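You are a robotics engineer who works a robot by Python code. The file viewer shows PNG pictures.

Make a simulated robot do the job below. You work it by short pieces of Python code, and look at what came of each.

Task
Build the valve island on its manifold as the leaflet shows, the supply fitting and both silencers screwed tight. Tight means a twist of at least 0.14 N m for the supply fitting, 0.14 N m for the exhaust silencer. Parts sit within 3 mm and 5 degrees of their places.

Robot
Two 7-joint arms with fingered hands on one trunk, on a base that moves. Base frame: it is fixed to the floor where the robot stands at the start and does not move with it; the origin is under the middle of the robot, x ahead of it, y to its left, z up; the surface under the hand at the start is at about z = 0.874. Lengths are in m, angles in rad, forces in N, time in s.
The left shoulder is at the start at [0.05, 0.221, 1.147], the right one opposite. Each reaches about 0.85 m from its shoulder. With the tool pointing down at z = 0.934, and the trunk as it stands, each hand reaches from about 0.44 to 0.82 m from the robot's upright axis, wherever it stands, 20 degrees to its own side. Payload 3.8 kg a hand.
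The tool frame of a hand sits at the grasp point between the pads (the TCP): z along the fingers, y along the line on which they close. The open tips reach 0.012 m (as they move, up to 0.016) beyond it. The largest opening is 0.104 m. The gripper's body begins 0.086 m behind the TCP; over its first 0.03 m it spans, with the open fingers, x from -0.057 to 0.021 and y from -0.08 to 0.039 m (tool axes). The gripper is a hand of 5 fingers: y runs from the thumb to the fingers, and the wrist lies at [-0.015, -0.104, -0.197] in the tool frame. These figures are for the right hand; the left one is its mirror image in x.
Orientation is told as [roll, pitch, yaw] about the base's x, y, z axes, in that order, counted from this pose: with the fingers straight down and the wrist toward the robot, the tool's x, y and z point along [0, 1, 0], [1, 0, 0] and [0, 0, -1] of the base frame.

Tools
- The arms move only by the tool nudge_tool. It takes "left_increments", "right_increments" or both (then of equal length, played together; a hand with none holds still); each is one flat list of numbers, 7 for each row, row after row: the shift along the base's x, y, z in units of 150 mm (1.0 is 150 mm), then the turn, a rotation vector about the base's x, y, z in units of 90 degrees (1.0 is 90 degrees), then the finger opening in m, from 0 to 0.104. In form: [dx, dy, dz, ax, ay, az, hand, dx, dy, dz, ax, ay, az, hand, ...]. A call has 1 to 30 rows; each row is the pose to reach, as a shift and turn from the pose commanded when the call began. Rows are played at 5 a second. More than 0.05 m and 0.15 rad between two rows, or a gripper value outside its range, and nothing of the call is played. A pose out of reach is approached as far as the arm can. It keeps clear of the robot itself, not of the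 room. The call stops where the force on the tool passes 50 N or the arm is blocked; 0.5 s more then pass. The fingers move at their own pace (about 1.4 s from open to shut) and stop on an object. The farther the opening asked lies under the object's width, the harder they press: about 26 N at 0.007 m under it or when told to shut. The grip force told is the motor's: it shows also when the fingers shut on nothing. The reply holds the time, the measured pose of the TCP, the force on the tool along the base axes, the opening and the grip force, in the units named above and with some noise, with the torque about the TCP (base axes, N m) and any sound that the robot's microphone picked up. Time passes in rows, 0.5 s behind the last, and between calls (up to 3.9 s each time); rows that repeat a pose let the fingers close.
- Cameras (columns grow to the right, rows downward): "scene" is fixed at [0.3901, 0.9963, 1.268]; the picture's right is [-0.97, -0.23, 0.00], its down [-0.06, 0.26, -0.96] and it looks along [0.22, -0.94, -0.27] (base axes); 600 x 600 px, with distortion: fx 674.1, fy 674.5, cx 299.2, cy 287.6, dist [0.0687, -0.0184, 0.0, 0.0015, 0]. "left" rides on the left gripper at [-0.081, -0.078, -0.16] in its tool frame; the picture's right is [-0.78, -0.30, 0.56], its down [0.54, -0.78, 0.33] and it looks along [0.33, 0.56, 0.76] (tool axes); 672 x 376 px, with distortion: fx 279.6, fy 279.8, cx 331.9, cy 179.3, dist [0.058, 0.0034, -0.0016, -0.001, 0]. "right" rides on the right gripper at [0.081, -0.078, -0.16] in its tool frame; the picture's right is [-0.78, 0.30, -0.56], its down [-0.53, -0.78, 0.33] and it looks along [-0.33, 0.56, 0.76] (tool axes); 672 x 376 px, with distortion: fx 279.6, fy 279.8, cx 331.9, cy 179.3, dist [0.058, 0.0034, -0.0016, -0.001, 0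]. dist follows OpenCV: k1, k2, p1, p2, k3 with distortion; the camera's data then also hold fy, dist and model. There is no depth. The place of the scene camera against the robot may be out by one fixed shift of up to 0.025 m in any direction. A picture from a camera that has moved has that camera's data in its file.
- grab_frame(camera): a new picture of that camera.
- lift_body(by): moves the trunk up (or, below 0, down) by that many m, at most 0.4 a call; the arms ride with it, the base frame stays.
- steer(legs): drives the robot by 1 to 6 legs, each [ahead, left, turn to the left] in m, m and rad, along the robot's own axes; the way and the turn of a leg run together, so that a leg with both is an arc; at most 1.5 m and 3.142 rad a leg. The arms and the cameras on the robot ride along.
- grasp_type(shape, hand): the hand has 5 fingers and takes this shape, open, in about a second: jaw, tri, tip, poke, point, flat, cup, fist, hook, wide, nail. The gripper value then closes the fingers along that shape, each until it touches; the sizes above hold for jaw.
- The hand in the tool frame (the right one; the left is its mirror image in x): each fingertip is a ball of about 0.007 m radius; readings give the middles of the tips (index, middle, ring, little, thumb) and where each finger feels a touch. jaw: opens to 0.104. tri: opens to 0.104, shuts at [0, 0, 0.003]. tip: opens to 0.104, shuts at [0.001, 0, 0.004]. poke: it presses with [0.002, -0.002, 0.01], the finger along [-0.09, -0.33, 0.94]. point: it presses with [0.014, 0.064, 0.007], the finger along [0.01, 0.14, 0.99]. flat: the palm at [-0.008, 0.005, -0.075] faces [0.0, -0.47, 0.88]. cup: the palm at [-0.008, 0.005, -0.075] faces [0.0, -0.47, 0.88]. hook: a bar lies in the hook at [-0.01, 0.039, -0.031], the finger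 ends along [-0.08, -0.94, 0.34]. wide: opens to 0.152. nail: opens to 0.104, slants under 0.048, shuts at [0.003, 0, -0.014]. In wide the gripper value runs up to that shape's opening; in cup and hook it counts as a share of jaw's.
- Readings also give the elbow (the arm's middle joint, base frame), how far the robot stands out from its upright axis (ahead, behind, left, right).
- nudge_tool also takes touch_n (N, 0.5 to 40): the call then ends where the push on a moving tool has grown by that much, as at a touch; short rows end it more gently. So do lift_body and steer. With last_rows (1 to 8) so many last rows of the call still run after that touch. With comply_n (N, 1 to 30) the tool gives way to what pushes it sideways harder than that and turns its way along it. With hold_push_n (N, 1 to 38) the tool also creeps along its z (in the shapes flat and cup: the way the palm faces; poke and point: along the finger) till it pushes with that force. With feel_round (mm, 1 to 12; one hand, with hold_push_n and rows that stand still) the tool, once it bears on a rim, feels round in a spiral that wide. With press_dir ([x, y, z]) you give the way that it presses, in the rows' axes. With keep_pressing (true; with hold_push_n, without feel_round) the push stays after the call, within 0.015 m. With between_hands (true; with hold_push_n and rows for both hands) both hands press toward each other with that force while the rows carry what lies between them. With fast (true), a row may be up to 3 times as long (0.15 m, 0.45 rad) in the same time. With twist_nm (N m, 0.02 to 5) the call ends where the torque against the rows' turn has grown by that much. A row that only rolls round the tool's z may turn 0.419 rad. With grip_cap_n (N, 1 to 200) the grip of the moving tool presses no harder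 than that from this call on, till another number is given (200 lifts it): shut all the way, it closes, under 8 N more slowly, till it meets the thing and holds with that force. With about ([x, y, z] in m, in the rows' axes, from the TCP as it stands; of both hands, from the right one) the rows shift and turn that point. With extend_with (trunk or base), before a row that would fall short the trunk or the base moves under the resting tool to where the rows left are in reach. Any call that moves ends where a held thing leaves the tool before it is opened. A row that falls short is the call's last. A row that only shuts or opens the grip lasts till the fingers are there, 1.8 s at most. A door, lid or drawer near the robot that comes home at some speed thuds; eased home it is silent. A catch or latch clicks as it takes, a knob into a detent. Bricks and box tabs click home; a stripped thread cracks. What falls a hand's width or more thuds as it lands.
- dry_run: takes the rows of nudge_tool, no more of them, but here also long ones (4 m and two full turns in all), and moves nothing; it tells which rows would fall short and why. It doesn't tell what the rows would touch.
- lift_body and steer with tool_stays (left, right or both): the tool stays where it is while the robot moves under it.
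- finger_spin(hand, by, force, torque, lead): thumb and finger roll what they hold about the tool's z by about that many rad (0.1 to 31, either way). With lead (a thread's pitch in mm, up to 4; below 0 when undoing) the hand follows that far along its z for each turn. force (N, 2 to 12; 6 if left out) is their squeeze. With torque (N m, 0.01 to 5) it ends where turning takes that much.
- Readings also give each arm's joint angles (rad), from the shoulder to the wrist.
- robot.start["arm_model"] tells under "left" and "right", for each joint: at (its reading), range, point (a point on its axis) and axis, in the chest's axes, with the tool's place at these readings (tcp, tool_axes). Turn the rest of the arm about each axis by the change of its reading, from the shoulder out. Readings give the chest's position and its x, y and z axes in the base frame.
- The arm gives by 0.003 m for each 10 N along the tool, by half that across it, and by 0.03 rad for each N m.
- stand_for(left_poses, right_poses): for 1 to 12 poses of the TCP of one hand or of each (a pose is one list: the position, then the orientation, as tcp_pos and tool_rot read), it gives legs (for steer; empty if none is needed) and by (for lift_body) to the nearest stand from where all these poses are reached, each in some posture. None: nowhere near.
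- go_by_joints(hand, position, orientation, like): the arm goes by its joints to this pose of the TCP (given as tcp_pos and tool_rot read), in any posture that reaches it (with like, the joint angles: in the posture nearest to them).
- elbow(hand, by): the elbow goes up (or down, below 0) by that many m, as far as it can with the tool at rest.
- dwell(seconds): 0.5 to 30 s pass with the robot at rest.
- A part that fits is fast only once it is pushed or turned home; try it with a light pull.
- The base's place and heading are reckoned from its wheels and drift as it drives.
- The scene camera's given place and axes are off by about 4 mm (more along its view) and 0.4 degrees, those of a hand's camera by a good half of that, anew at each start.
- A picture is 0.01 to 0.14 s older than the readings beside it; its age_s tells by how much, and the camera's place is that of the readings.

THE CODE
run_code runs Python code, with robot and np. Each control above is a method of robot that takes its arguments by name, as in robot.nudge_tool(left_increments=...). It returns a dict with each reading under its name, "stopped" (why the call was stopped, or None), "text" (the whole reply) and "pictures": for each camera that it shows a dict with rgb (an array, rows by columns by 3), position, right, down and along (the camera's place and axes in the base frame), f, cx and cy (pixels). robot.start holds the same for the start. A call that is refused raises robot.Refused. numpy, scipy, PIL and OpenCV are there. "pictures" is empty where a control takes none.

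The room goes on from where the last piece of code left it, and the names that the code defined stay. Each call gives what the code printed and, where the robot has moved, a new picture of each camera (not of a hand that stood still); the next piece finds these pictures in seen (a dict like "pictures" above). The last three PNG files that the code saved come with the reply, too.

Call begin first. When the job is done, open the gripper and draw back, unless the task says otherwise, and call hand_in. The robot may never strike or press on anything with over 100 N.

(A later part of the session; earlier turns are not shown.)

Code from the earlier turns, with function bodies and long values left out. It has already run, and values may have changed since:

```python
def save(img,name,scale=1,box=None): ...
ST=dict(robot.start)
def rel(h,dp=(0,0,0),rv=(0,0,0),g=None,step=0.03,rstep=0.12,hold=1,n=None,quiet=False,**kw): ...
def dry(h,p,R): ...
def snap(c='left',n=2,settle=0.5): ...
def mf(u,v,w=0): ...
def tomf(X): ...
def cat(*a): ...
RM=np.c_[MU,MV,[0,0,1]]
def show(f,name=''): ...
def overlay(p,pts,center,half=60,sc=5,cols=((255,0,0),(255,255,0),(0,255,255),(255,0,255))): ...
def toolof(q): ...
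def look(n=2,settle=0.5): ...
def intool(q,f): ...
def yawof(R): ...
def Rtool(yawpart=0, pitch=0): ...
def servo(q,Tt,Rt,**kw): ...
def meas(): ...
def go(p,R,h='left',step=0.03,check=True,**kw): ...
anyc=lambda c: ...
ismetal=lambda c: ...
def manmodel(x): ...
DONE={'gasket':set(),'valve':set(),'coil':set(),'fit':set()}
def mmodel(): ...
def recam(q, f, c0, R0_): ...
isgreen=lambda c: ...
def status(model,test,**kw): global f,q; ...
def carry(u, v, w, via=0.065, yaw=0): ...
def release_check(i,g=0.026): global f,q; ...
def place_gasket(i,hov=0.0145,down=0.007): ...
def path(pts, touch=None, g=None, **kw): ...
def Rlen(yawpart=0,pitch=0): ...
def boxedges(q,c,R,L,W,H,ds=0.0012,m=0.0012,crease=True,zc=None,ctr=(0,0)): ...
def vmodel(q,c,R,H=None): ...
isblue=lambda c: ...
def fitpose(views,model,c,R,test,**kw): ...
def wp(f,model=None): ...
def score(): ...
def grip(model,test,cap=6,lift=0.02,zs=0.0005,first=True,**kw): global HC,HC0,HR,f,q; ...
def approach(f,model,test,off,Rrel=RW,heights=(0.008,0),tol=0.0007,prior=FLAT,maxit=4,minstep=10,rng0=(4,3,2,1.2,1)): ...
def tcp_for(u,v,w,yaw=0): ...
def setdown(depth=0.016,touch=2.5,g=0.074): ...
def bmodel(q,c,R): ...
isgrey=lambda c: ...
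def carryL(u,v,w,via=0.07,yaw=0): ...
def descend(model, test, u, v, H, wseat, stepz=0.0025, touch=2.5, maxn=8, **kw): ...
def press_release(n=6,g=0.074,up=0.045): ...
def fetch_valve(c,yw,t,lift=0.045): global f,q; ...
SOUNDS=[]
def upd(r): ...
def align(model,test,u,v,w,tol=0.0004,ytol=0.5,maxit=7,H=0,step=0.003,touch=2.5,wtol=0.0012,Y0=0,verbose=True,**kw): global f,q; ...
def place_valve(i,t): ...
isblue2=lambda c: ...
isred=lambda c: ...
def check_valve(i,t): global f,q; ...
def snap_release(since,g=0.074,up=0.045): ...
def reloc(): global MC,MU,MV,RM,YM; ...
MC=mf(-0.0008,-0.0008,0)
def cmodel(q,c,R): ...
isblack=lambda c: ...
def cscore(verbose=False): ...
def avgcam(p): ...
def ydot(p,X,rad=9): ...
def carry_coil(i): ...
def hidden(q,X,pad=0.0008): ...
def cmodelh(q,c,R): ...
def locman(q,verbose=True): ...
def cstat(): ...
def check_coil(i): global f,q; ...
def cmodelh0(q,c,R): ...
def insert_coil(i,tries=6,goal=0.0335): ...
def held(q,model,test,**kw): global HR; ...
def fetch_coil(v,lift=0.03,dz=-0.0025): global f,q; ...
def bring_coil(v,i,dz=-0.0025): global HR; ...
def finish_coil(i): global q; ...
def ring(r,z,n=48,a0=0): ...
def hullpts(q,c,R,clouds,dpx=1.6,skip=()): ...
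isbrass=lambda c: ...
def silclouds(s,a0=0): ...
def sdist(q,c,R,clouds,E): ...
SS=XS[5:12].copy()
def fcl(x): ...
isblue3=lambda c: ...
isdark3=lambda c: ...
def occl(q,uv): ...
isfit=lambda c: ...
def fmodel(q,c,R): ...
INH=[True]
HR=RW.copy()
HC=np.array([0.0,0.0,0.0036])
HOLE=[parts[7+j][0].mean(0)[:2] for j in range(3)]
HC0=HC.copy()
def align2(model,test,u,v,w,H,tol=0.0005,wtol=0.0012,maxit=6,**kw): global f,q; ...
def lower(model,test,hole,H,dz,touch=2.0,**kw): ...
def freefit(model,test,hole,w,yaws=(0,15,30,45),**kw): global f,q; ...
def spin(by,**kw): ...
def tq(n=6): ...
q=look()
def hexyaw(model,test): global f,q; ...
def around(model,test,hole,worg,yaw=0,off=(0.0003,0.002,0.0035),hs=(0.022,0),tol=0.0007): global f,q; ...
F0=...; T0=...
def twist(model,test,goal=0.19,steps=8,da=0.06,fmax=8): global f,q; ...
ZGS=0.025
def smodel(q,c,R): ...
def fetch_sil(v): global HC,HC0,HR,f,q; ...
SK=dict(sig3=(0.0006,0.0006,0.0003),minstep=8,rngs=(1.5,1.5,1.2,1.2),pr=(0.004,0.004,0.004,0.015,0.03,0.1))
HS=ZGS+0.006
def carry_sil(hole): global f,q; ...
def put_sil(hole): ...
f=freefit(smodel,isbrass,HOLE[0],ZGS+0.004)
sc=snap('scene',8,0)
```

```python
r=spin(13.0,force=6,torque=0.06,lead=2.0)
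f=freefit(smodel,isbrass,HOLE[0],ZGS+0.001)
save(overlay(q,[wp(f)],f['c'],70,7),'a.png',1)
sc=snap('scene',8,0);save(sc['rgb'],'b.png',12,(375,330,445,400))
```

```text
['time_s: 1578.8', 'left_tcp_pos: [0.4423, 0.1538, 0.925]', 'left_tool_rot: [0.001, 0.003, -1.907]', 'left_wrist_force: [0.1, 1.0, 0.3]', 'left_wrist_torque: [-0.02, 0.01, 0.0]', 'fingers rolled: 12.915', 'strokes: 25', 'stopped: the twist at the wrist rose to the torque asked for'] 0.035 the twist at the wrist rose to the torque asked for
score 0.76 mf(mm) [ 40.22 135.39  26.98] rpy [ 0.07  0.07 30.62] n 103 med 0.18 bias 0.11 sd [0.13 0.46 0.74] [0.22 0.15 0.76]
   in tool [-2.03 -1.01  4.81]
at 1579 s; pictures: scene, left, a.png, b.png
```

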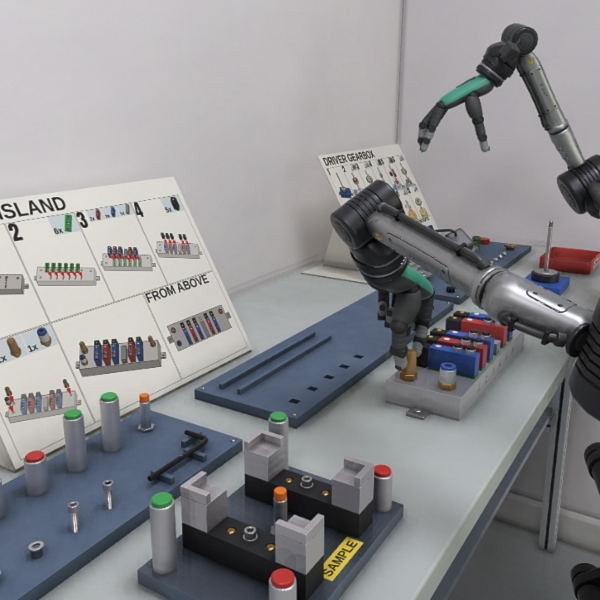

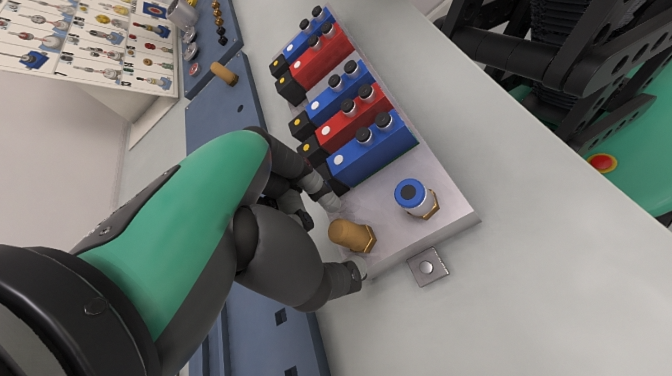

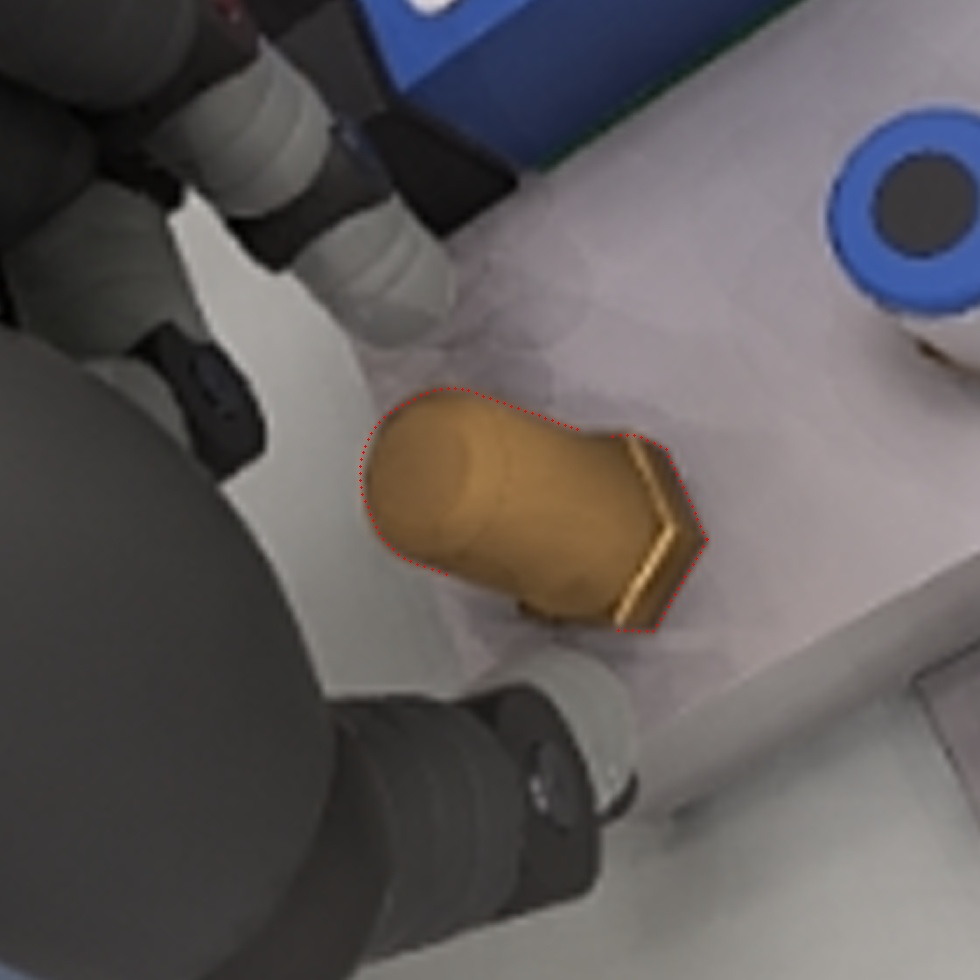

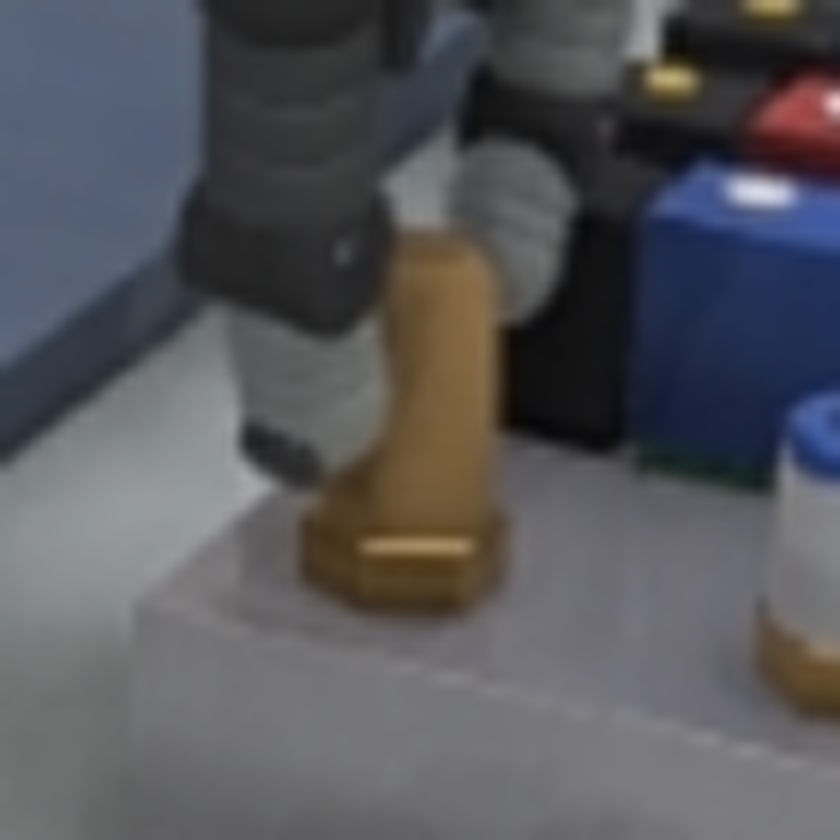

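```python
def tri_grip(hole,j):
    global T0,F0,q,f
    DONE['fit'].add(j)
    rel('left',g=0.028,hold=2,quiet=True)
    t=tomf(ST['left_tcp_pos']);rel('left',(0,0,0.075-t[2]),step=0.008,touch_n=4,quiet=True)
    upd(robot.grasp_type(shape='tri',hand='left'));rel('left',g=0.027,hold=3,quiet=True)
    INH[0]=True
    ok=around(smodel,isbrass,hole,ZGS,yaw=8,off=(0.0003,0.0025,0.0005),hs=(0.026,0))
    if not ok: return False
    T0,F0=tq(10);print('zero',T0.round(3),F0.round(2),ST.get('left_touch'))
    rel('left',g=0.0,hold=3,grip_cap_n=15);T1,F1=tq(8);print('gripped',T1.round(3),F1.round(2),ST.get('left_touch'),ST['left_gripper_force'])
    print('hex',hexyaw(smodel,isbrass),intool(q,f)[0]);return np.linalg.norm(F1)<6
ok=tri_grip(HOLE[0],0)
if ok: twist(smodel,isbrass,goal=0.195,steps=7)
print(ST.get('left_touch'))
save(overlay(q,[wp(f)],f['c'],70,7),'a.png',1)
```

```text
servo d(mm) [ -1.36   3.16 -23.64] rot [-0.15  0.1   8.49]
  servo d(mm) [ -0.23   0.01 -25.34] rot [ 0.4  -0.1   0.33]
  servo d(mm) [ 1.12 -0.38 -0.82] rot [-0.34  0.06 -0.18]
  part in tool [ 0.64  1.8  -0.17] hex 31.3 n 103
zero [-0.009 -0.003 -0.001] [ 0.08 -0.03 -0.05] None
left t 1601.3 pos [0.4403 0.1567 0.9178] rot [  -0.23   -0.4  -100.55] F [-0.9, -0.8, 1.0] T [-0.07, 0.0, -0.02] gap 0.0096 gf 15.2 stop None
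gripped [-0.04   0.    -0.019] [-1.51 -1.17 -0.09] [[-0.0063, 0.0067, 0.0036], [0.0056, 0.0078, 0.0056], None, None, [0.0017, -0.0067, 0.0024]] 15.5
hex 30.42445946584638 [0.0011 0.0015 0.0001]
0 wrist 4.7 twist 0.031 T [-0.024  0.018  0.024] F [-3.4 -2.   0. ] hex 30.2 n 100 [0.6 2.1 0.6] 0.0093 14.9
1 wrist 1.3 twist 0.094 T [-0.066 -0.012  0.089] F [-3.5 -3.8  0. ] hex 28.1 n 97 [ 0.2  1.8 -0.6] 0.0093 14.5
2 wrist -2.1 twist 0.140 T [-0.089 -0.04   0.138] F [-0.3 -2.7  0.2] hex 24.3 n 101 [ 0.8  1.6 -0.3] 0.0092 14.8
3 wrist -5.0 twist 0.158 T [-0.078 -0.04   0.156] F [-1.1 -3.5 -0. ] hex 22.0 n 97 [ 0.7  1.7 -0.4] 0.0092 15.5
4 wrist -9.2 twist 0.059 T [-0.054  0.01   0.061] F [-0.6 -4.1 -0.2] hex 20.8 n 100 [ 0.   1.6 -0.2] 0.0091 14.8
5 wrist -12.5 twist -0.039 T [-0.021  0.03  -0.034] F [-0.9 -4.4 -0. ] hex 20.7 n 100 [-0.5  1.6  0.3] 0.0085 14.3
6 wrist -15.9 twist -0.030 T [-0.033  0.008 -0.019] F [ 1.1 -6.2 -0.2] hex 21.0 n 100 [-1.4  1.2 -0.5] 0.009 15.1
[[-0.0064, 0.0094, 0.0039], [0.0048, 0.0079, 0.0077], None, None, [-0.001, -0.0075, 0.0027]]
at 1630 s; pictures: scene, left, a.png
```

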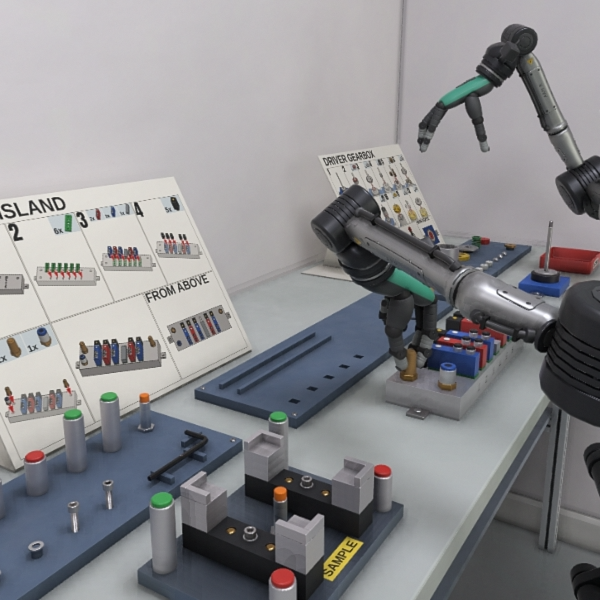

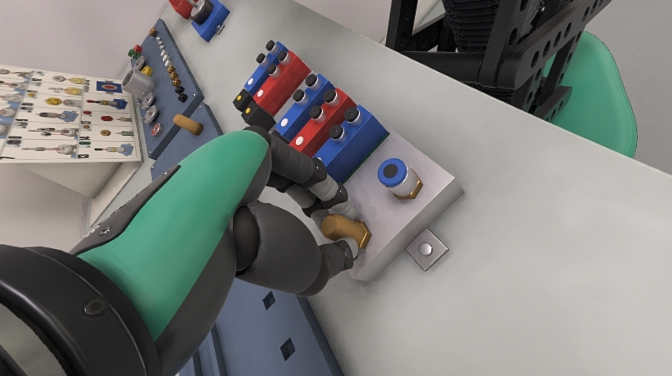

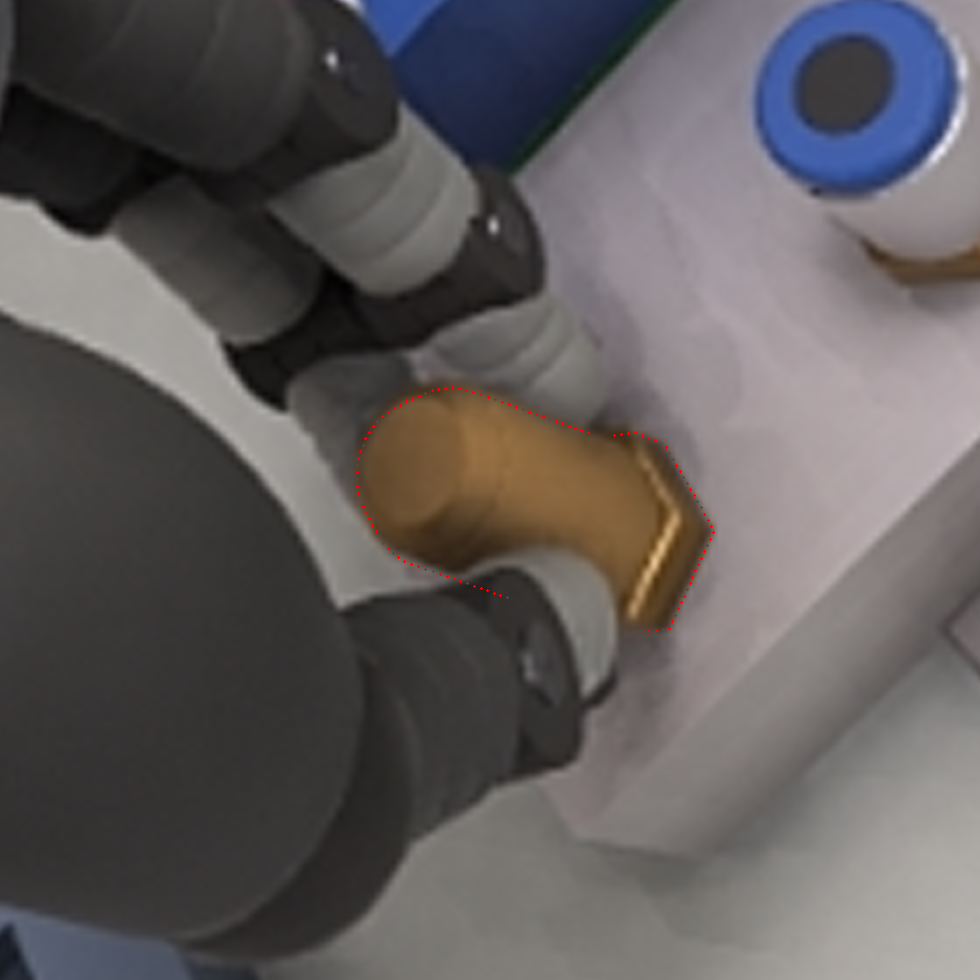

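```python
def regrip(hole,cap=19,yaw=8):
    global T0,F0
    rel('left',g=0.027,hold=4,quiet=True);print(ST.get('left_touch'),'hex',hexyaw(smodel,isbrass))
    ok=around(smodel,isbrass,hole,ZGS,yaw=yaw,off=(0.0003,0.0022,0.0005),hs=(0,))
    if not ok: return False
    T0,F0=tq(8);print('zero',T0.round(3),F0.round(2),ST.get('left_touch'))
    rel('left',g=0.0,hold=3,grip_cap_n=cap);T1,F1=tq(3);print('gripped',T1.round(3),F1.round(2),ST.get('left_touch'),ST['left_gripper_force'])
    print('hex',hexyaw(smodel,isbrass),intool(q,f)[0]);return np.linalg.norm(F1)<6
def twist2(model,test,goal=0.195,das=(0.14,0.06,0.05,0.05,0.05),fmax=9):
    global q,f
    T,R=toolof(q);ab=f['c']-T;ab[2]=0;best=0
    for k,da in enumerate(das):
        r=rel('left',(0,0,0),(0,0,-da),n=max(2,int(da/0.03)),hold=1,quiet=True,about=[float(a) for a in ab]);t1=ST['left_wrist_torque'][2]
        T1,F1=tq(2);tz=((T1[2]*2+t1)/3-T0[2])-np.cross(ab,F1-F0)[2]
        print(k,'wrist %.1f'%(np.degrees(ST['left_tool_rot'][2])+108.755),'twist %.3f'%tz,t1,'F',F1.round(1),ST['left_finger_gap'],ST['left_gripper_force'])
        if tz>goal or np.linalg.norm(F1)>fmax or tz<best-0.05: break
        best=max(best,tz)
    T1,F1=tq(4);print('then',(T1-T0).round(3),'hex',hexyaw(model,test))
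if regrip(HOLE[0]): twist2(smodel,isbrass)
print(ST.get('left_touch'))
save(overlay(q,[wp(f)],f['c'],70,7),'a.png',1)
```

```text
None hex 21.33161239822388
  servo d(mm) [-2.12  0.31  1.12] rot [ 0.44 -0.1  23.74]
  servo d(mm) [ 1.89 -1.49 -1.12] rot [-0.26 -0.35  0.58]
  part in tool [-0.28  2.    0.35] hex 22.3 n 103
zero [-0.008 -0.01   0.001] [-0.08  0.05  0.07] None
left t 1644.4 pos [0.4423 0.1559 0.9179] rot [   0.4     0.   -100.32] F [-1.3, -1.0, 0.5] T [-0.01, 0.01, 0.02] gap 0.0107 gf 13.6 stop None
gripped [-0.03   0.007  0.   ] [-0.98 -1.61  0.32] [[-0.0062, 0.0081, 0.0039], [0.0061, 0.0085, 0.0034], None, None, [0.0001, -0.0065, 0.0019]] 13.4
hex 20.942091248139434 [-0.0002  0.0015  0.0001]
0 wrist 0.6 twist 0.066 0.03 F [-2.3  0.5  1.1] 0.0115 19.3
1 wrist -2.7 twist 0.133 0.13 F [-0.7  1.   1. ] 0.0112 18.9
2 wrist -6.0 twist 0.010 0.05 F [ 1.8 -5.8  0.9] 0.0031 19.3
then [-0.055  0.112  0.024] hex 20.711518598959238
[[-0.0077, 0.0068, 0.0053], None, None, None, [0.0063, -0.0009, -0.0018]]
at 1656 s; pictures: scene, left, a.png
```

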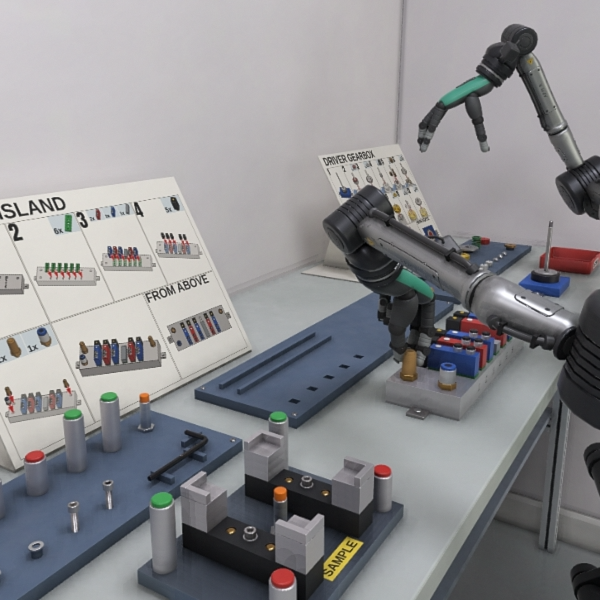

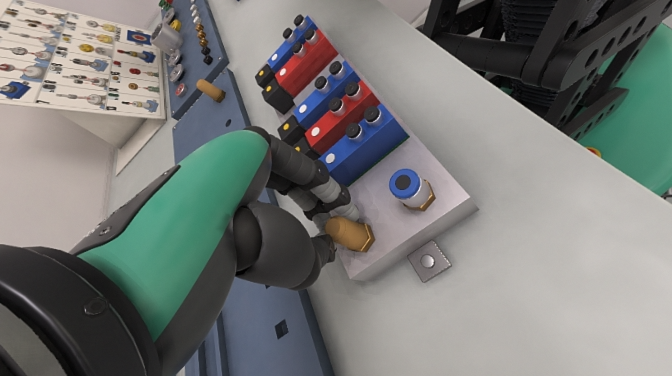

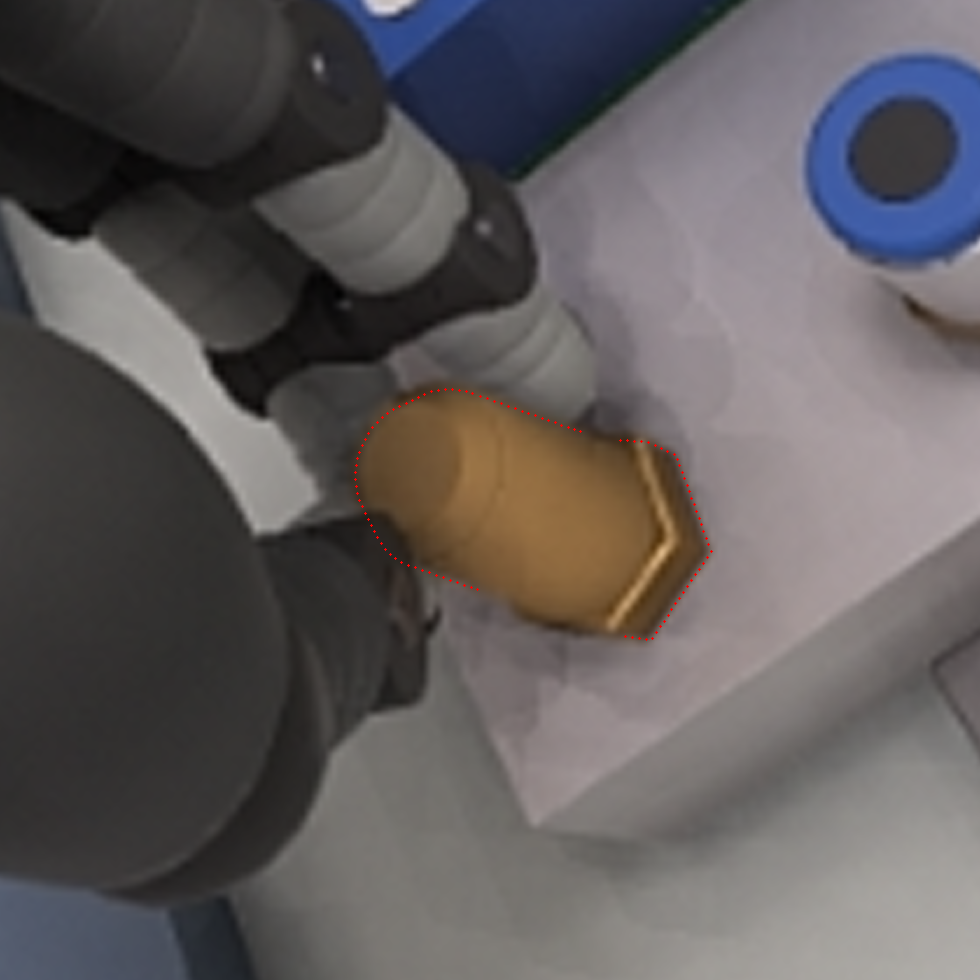

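```python
rel('left',g=0.027,hold=4,grip_cap_n=10);print(ST.get('left_touch'),'hex',hexyaw(smodel,isbrass))
hy=yawof(f['R'])%60;print(hy)
ok=around(smodel,isbrass,HOLE[0],ZGS,yaw=hy-2,off=(0.0003,0.0012,0.0135-ZGS),hs=(0.008,0))
print(ok,tomf(toolof(q)[0]),ST.get('left_touch'),ST['left_mean force'],ST['left_elbow'])
save(overlay(q,[wp(f)],f['c'],70,7),'a.png',1)
sc=snap('scene',8,0);save(sc['rgb'],'b.png',12,(375,330,445,400))
```

```text
left t 1657.7 pos [0.4432 0.1532 0.9185] rot [   0.29   -0.29 -114.76] F [0.3, -0.4, 0.3] T [0.02, 0.0, -0.01] gap 0.0268 gf 0.0 stop None
None hex 20.38337446676758
20.38337446676758
  servo d(mm) [-3.06  1.37 -3.88] rot [ 0.34  0.36 24.3 ]
  servo d(mm) [ 2.48 -1.91 -0.04] rot [-0.33 -0.15  0.46]
  servo d(mm) [-1.01  0.04 -8.08] rot [ 0.2   0.16 -0.04]
  part in tool [ -0.05   1.68 -11.19] hex 19.6 n 118
True [0.0405 0.1365 0.0138] None [-0.18, 0.19, 0.37] [0.2147, 0.4783, 1.0466]
at 1665 s; pictures: scene, left, a.png, b.png
```

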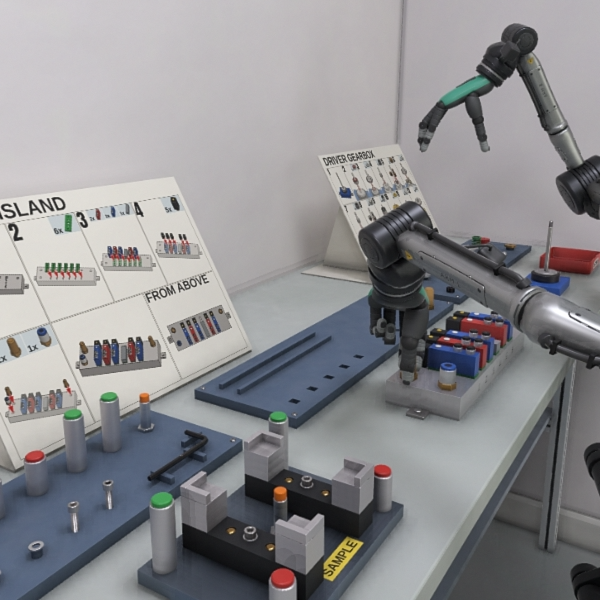

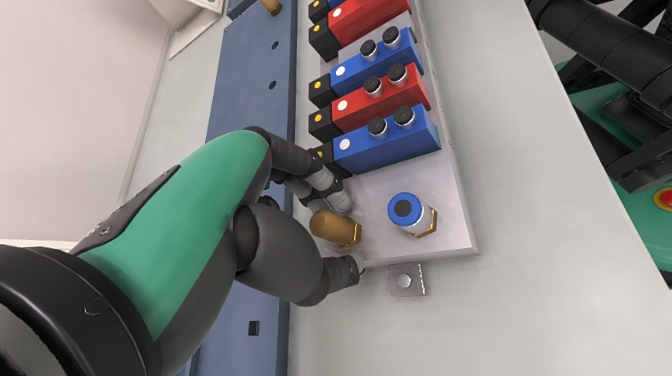

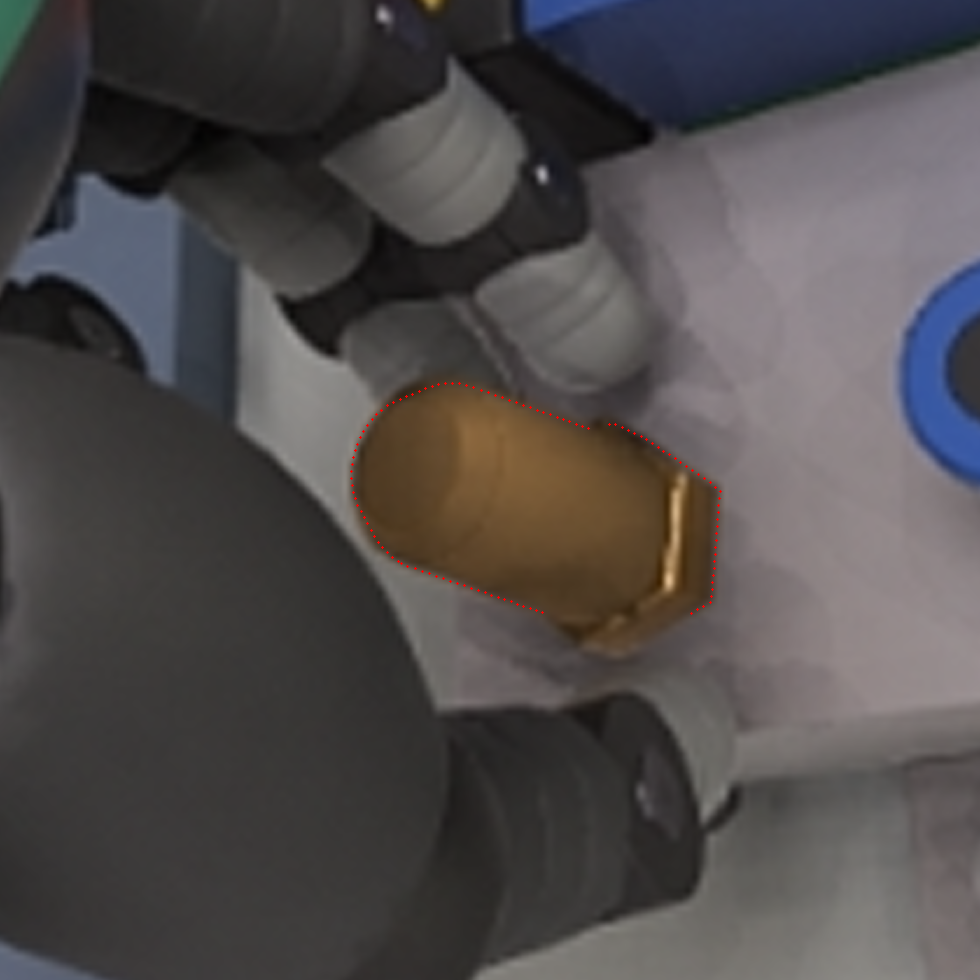

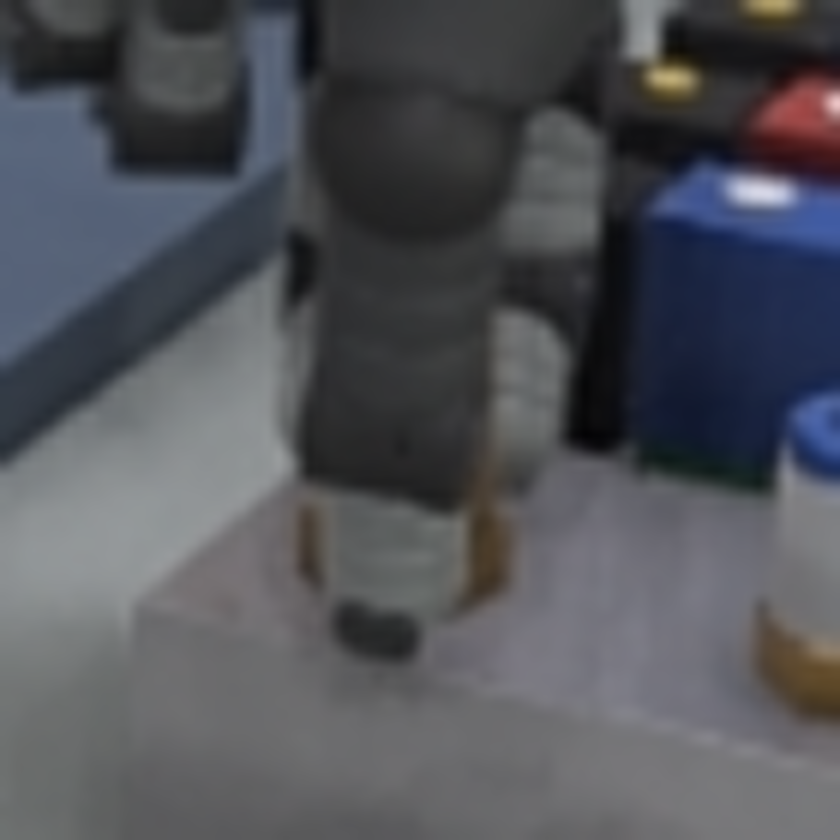

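```python
r=path([(0,0,-0.0007),(0,0,-0.0013),(0,0,-0.0013)],touch=2);print(hexyaw(smodel,isbrass),tomf(toolof(q)[0]),ST.get('left_touch'),ST['left_mean force'])
T0,F0=tq(8);print('zero',T0.round(3),F0.round(2),ST.get('left_touch'))
rel('left',g=0.0,hold=3,grip_cap_n=15);T1,F1=tq(5);print('gripped',T1.round(3),F1.round(2),ST.get('left_touch'),ST['left_gripper_force'])
print('hex',hexyaw(smodel,isbrass),intool(q,f)[0])
if np.linalg.norm(F1)<6: twist2(smodel,isbrass,das=(0.1,0.05,0.05,0.05,0.05))
print(ST.get('left_touch'))
save(overlay(q,[wp(f)],f['c'],70,7),'a.png',1)
```

```text
18.797752629195518 [0.0398 0.1359 0.0126] None [0.05, -0.06, 0.41]
zero [-0.004 -0.006 -0.001] [-0.04 -0.02  0.02] None
left t 1671.9 pos [0.4405 0.157  0.906 ] rot [  0.11   0.23 -89.9 ] F [-0.5, 0.5, 2.1] T [0.04, -0.01, 0.07] gap 0.0128 gf 4.8 stop None
gripped [ 0.026 -0.002  0.032] [0.09 0.84 2.59] [[-0.0059, 0.0093, 0.0057], [0.0062, 0.0096, 0.0055], None, None, [-0.0003, -0.0099, 0.0056]] 5.2
hex 20.134047147868355 [ 0.0009  0.0018 -0.0113]
0 wrist 13.1 twist 0.044 0.06 F [0.2 0.6 3.8] 0.0133 4.9
1 wrist 10.3 twist 0.048 0.01 F [1.5 0.1 3.1] 0.0125 5.0
2 wrist 7.3 twist 0.011 0.02 F [0.2 0.  2.8] 0.0127 4.7
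3 wrist 4.7 twist 0.058 0.08 F [ 2.  -1.   3.8] 0.0129 8.9
4 wrist 1.9 twist 0.127 0.14 F [ 3.4 -2.1  3. ] 0.0128 14.8
then [-0.071 -0.009  0.129] hex 19.86971717647077
[[-0.0073, 0.0103, 0.0054], [0.0051, 0.0103, 0.0103], None, None, [-0.0016, -0.0085, 0.0046]]
at 1687 s; pictures: scene, left, a.png
```

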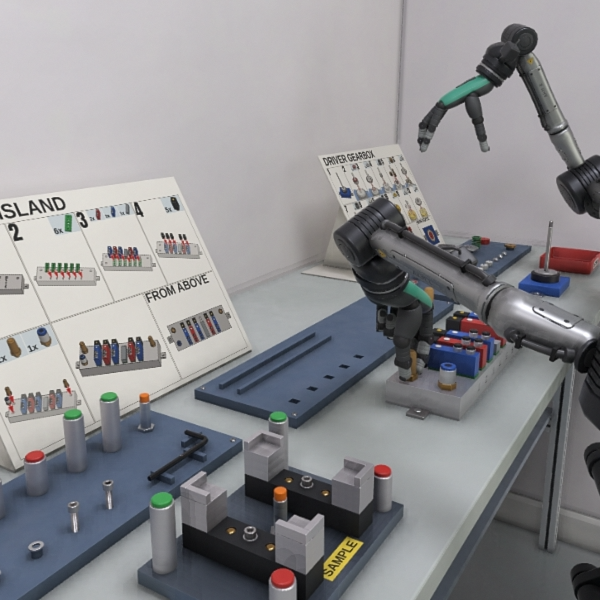

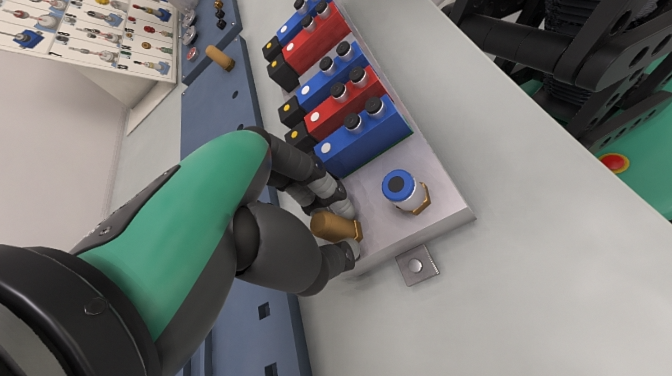

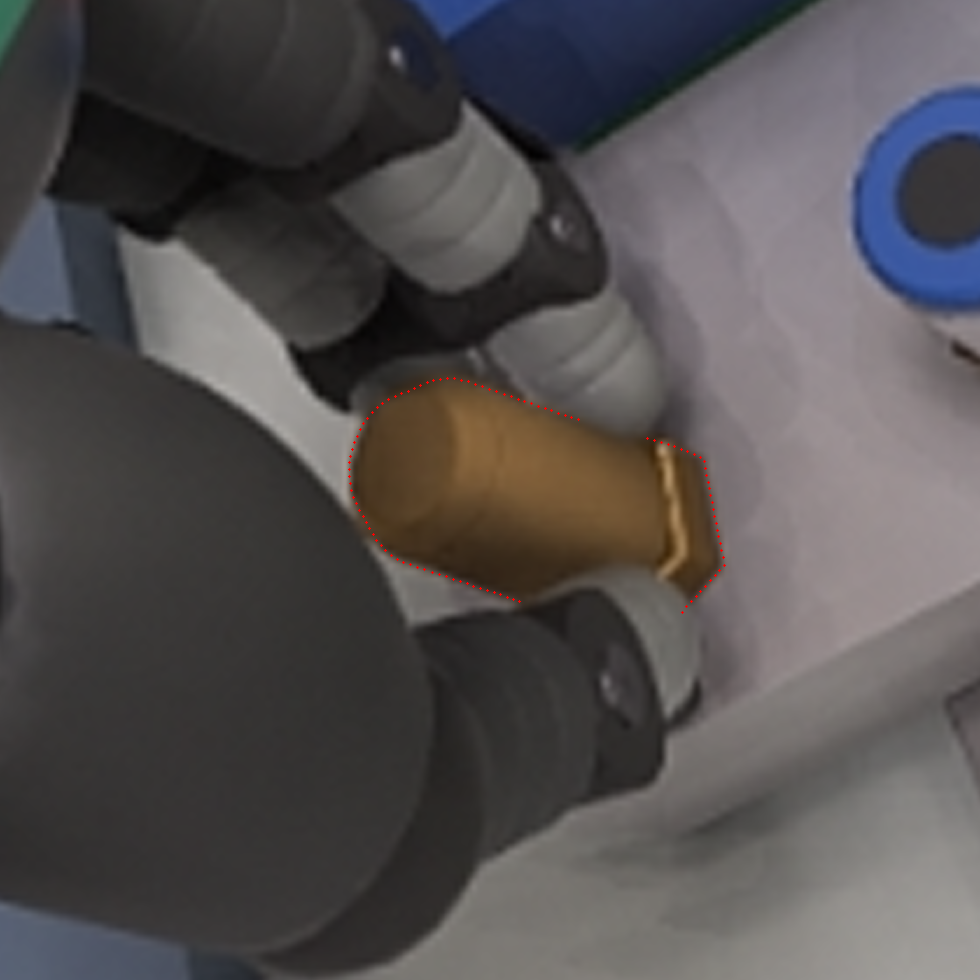

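```python
twist(smodel,isbrass,goal=0.21,steps=4,da=0.05,fmax=10)
print(ST.get('left_touch'))
save(overlay(q,[wp(f)],f['c'],70,7),'a.png',1)
```

```text
0 wrist -0.9 twist 0.180 T [-0.074 -0.004  0.184] F [ 2.6 -1.7  3.1] hex 18.1 n 106 [ -0.7   1.  -11.3] 0.012 15.3
1 wrist -3.7 twist 0.223 T [-0.101  0.029  0.226] F [ 1.  -2.2  3.5] hex 15.8 n 109 [ -0.8   1.  -11.3] 0.0121 14.9
[[-0.0079, 0.0097, 0.0057], [0.0052, 0.0106, 0.0093], None, None, [0.0, -0.0082, 0.0044]]
at 1694 s; pictures: scene, left, a.png
```

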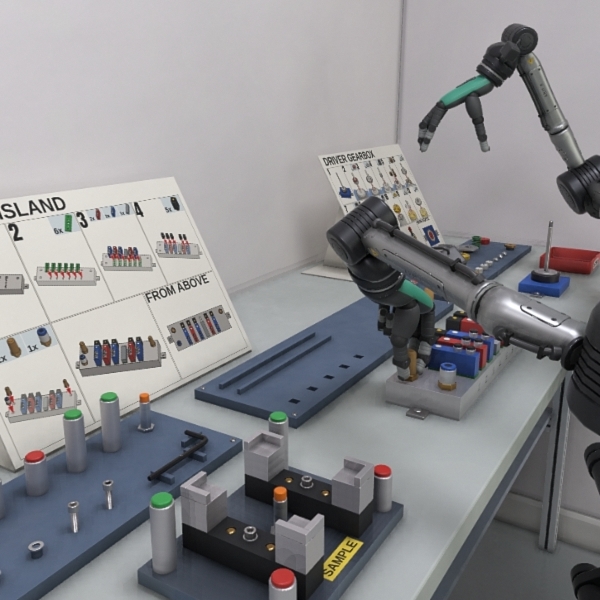

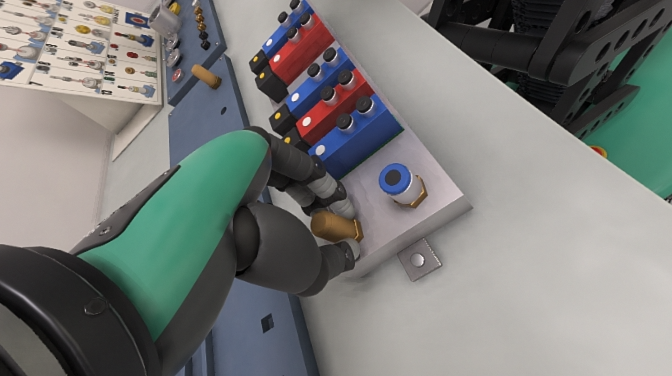

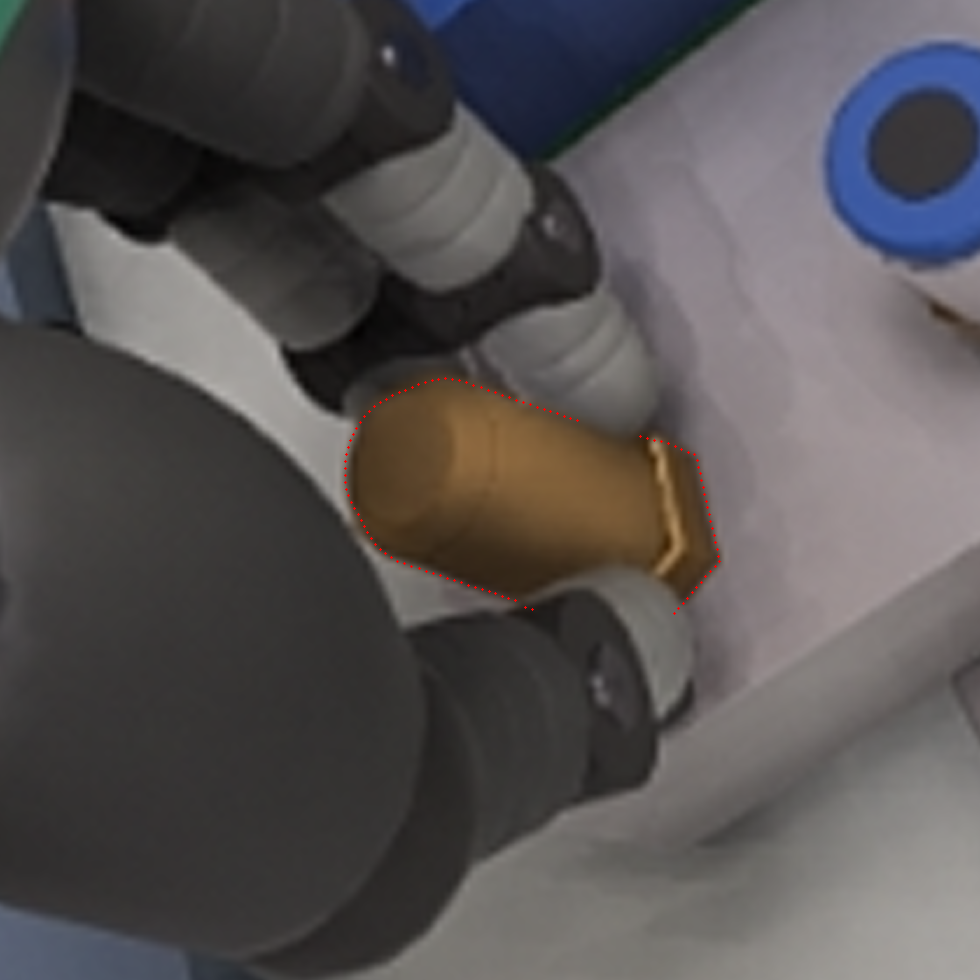

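```python
rel('left',g=0.027,hold=4,grip_cap_n=10);print(ST.get('left_touch'),'hex',hexyaw(smodel,isbrass))
rel('left',(0,0,0.06),step=0.008,touch_n=4,quiet=True);print(ST['left_elbow'],SOUNDS[-1])
if ST['left_elbow'][2]<1.12: upd(robot.elbow(hand='left',by=0.05));print(ST['left_elbow'])
def sbody(q,c,R):
    cl=[C-[0,0,ZGS] for C in silclouds(SS)]
    P_,N,T,ID=hullpts(q,c,R,cl,1.0,skip=(1,));return P_,N,T
def fetch_sil(v):
    global q,f,HC,HR,HC0
    t=tomf(ST['left_tcp_pos']);rel('left',(0,0,0.095-t[2]),step=0.012,quiet=True)
    upd(robot.grasp_type(shape='tip',hand='left'));rel('left',g=0.032,hold=2,quiet=True)
    go(mf(0.1523,v,0.095),Rtool(0),step=0.025);go(mf(0.1523,v,0.045),Rtool(0),step=0.012)
    INH[0]=False;pr=(0.003,0.003,0.0004,0.002,0.002,0.01)
    for h in(0.018,0,0,0,0,0):
        q=look(3);f=fitpose(q,sbody,mf(0.1523,v,-0.019+ZGS),RM,isbrass,prior=pr,minstep=8,rngs=(4,3,2,1.5));f=fitpose(q,smodel,f['c'],RM,isbrass,prior=pr,minstep=8,rngs=(1.5,1.2));show(f)
        Tt=f['c']+[0,0,0.0035+h];e=np.abs(Tt-toolof(q)[0])
        if h==0 and e.max()<0.0007: break
        r=servo(q,Tt,Rtool(0),step=0.003,touch_n=2.5,quiet=True)
        if r['stopped']: return False
    else:
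        q=look(3);f=fitpose(q,smodel,f['c'],RM,isbrass,prior=pr,minstep=8,rngs=(2,1.5,1.2))
    save(overlay(q,[wp(f)],f['c'],60,8),'b.png',1)
    HC,HR=intool(q,f);HC0=HC.copy();INH[0]=True;print('in tool',HC)
    if np.abs(HC[:2]).max()>0.0015: return False
    rel('left',g=0.0,hold=2,grip_cap_n=7);print('  touch',ST.get('left_touch'))
    q=look();f=held(q,smodel,isbrass,sig3=(0.001,0.001,0.0004),minstep=8,rngs=(2,2,1.5,1.2),pr=(0.004,0.004,0.004,0.015,0.03,0.2))
    im1=overlay(q,[wp(f)],f['c'],60,6)
    rel('left',(0,0,0.022),step=0.004)
    q=look();f=held(q,smodel,isbrass,sig3=(0.001,0.001,0.0004),minstep=8,rngs=(2,2,1.5,1.2),pr=(0.004,0.004,0.004,0.015,0.03,0.2),setref=True);print('  touch',ST.get('left_touch'))
    save(np.hstack([im1,overlay(q,[wp(f)],f['c'],60,6)]),'a.png',1);return True
print(fetch_sil(-0.220))
for yw in(-30,0,30): print(yw,dry('left',mf(*HOLE[1],0.013),Rtool(yw))['text'][:120].replace('\n',' '))
```

```text
left t 1696.9 pos [0.4443 0.1583 0.906 ] rot [   0.11   -0.06 -112.13] F [2.7, 6.3, -0.2] T [-0.08, 0.04, 0.05] gap 0.0275 gf 0.0 stop None
[None, [0.0091, 0.0461, -0.0161], None, None, None] hex 17.05899153836464
[0.2576, 0.4492, 1.0604] (1154.2, 'heard: snap')
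[0.2429, 0.453, 1.1101]
 mf(mm) [ 152.66 -219.49    6.3 ] rpy [0.04 0.06 0.04] n 107 med 0.22 bias 0.13 sd [0.16 0.15 0.38] [0.1  0.1  0.47]
  servo d(mm) [  1.37  -0.3  -16.6 ] rot [-0.05 -0.18 -0.12]
 mf(mm) [ 153.45 -220.19    6.25] rpy [-0.01  0.01  0.11] n 116 med 0.17 bias 0.07 sd [0.16 0.16 0.37] [0.1  0.1  0.46]
  servo d(mm) [  1.    -0.39 -18.87] rot [0.13 0.21 0.28]
 mf(mm) [ 152.96 -220.18    6.21] rpy [-0.11  0.02 -0.28] n 126 med 0.25 bias 0.13 sd [0.17 0.17 0.36] [0.1  0.1  0.46]
  servo d(mm) [-0.78 -0.35 -0.52] rot [ 0.04  0.2  -0.3 ]
 mf(mm) [ 153.29 -220.42    6.27] rpy [-0.1   0.02  0.04] n 117 med 0.27 bias 0.13 sd [0.17 0.17 0.36] [0.1  0.1  0.48]
  servo d(mm) [ 0.54 -0.9  -0.81] rot [0.09 0.17 0.2 ]
 mf(mm) [ 153.57 -220.53    6.22] rpy [-0.14  0.07 -0.15] n 127 med 0.26 bias 0.09 sd [0.17 0.17 0.36] [0.1  0.1  0.47]
  servo d(mm) [-1.07  0.58  1.49] rot [-0.39 -0.18  0.24]
 mf(mm) [ 153.13 -220.01    6.18] rpy [-0.14  0.03 -0.26] n 118 med 0.26 bias 0.15 sd [0.18 0.17 0.36] [0.1  0.1  0.46]
  servo d(mm) [0.2  0.83 0.73] rot [ 0.01  0.13 -0.29]
in tool [0.0002 0.0003 0.0045]
left t 1724.4 pos [ 0.4341 -0.2171  0.9038] rot [  -0.11   -0.23 -108.75] F [0.1, 0.1, -0.9] T [-0.01, 0.02, 0.0] gap 0.0146 gf 7.0 stop None
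  touch [[-0.0006, 0.008, 0.0041], None, None, None, [0.0002, -0.0096, 0.003]]
  in hand [ 0.35 -0.7   4.56] [-1.75  0.23 -2.89] n 100 med 0.18
left t 1726.6 pos [ 0.4333 -0.2173  0.9248] rot [  -0.11   -0.23 -108.75] F [-0.4, -1.2, -0.9] T [0.01, 0.01, -0.02] gap 0.0146 gf 6.9 stop None
  in hand [ 0.25 -0.87  4.56] [-1.47  0.18 -4.67] n 99 med 0.20
  touch [[0.0003, 0.0082, 0.0037], None, None, None, [-0.0013, -0.0098, 0.0031]]
True
-30 every row is in reach left fingertips at the last pose, as now bent (base frame): [[0.346, -0.108, 0.903], [0.363, -0.10
0 every row is in reach left fingertips at the last pose, as now bent (base frame): [[0.351, -0.112, 0.903], [0.364, -0.10
30 every row is in reach left fingertips at the last pose, as now bent (base frame): [[0.357, -0.113, 0.903], [0.364, -0.09
at 1727 s; pictures: scene, left, b.png, a.png
```

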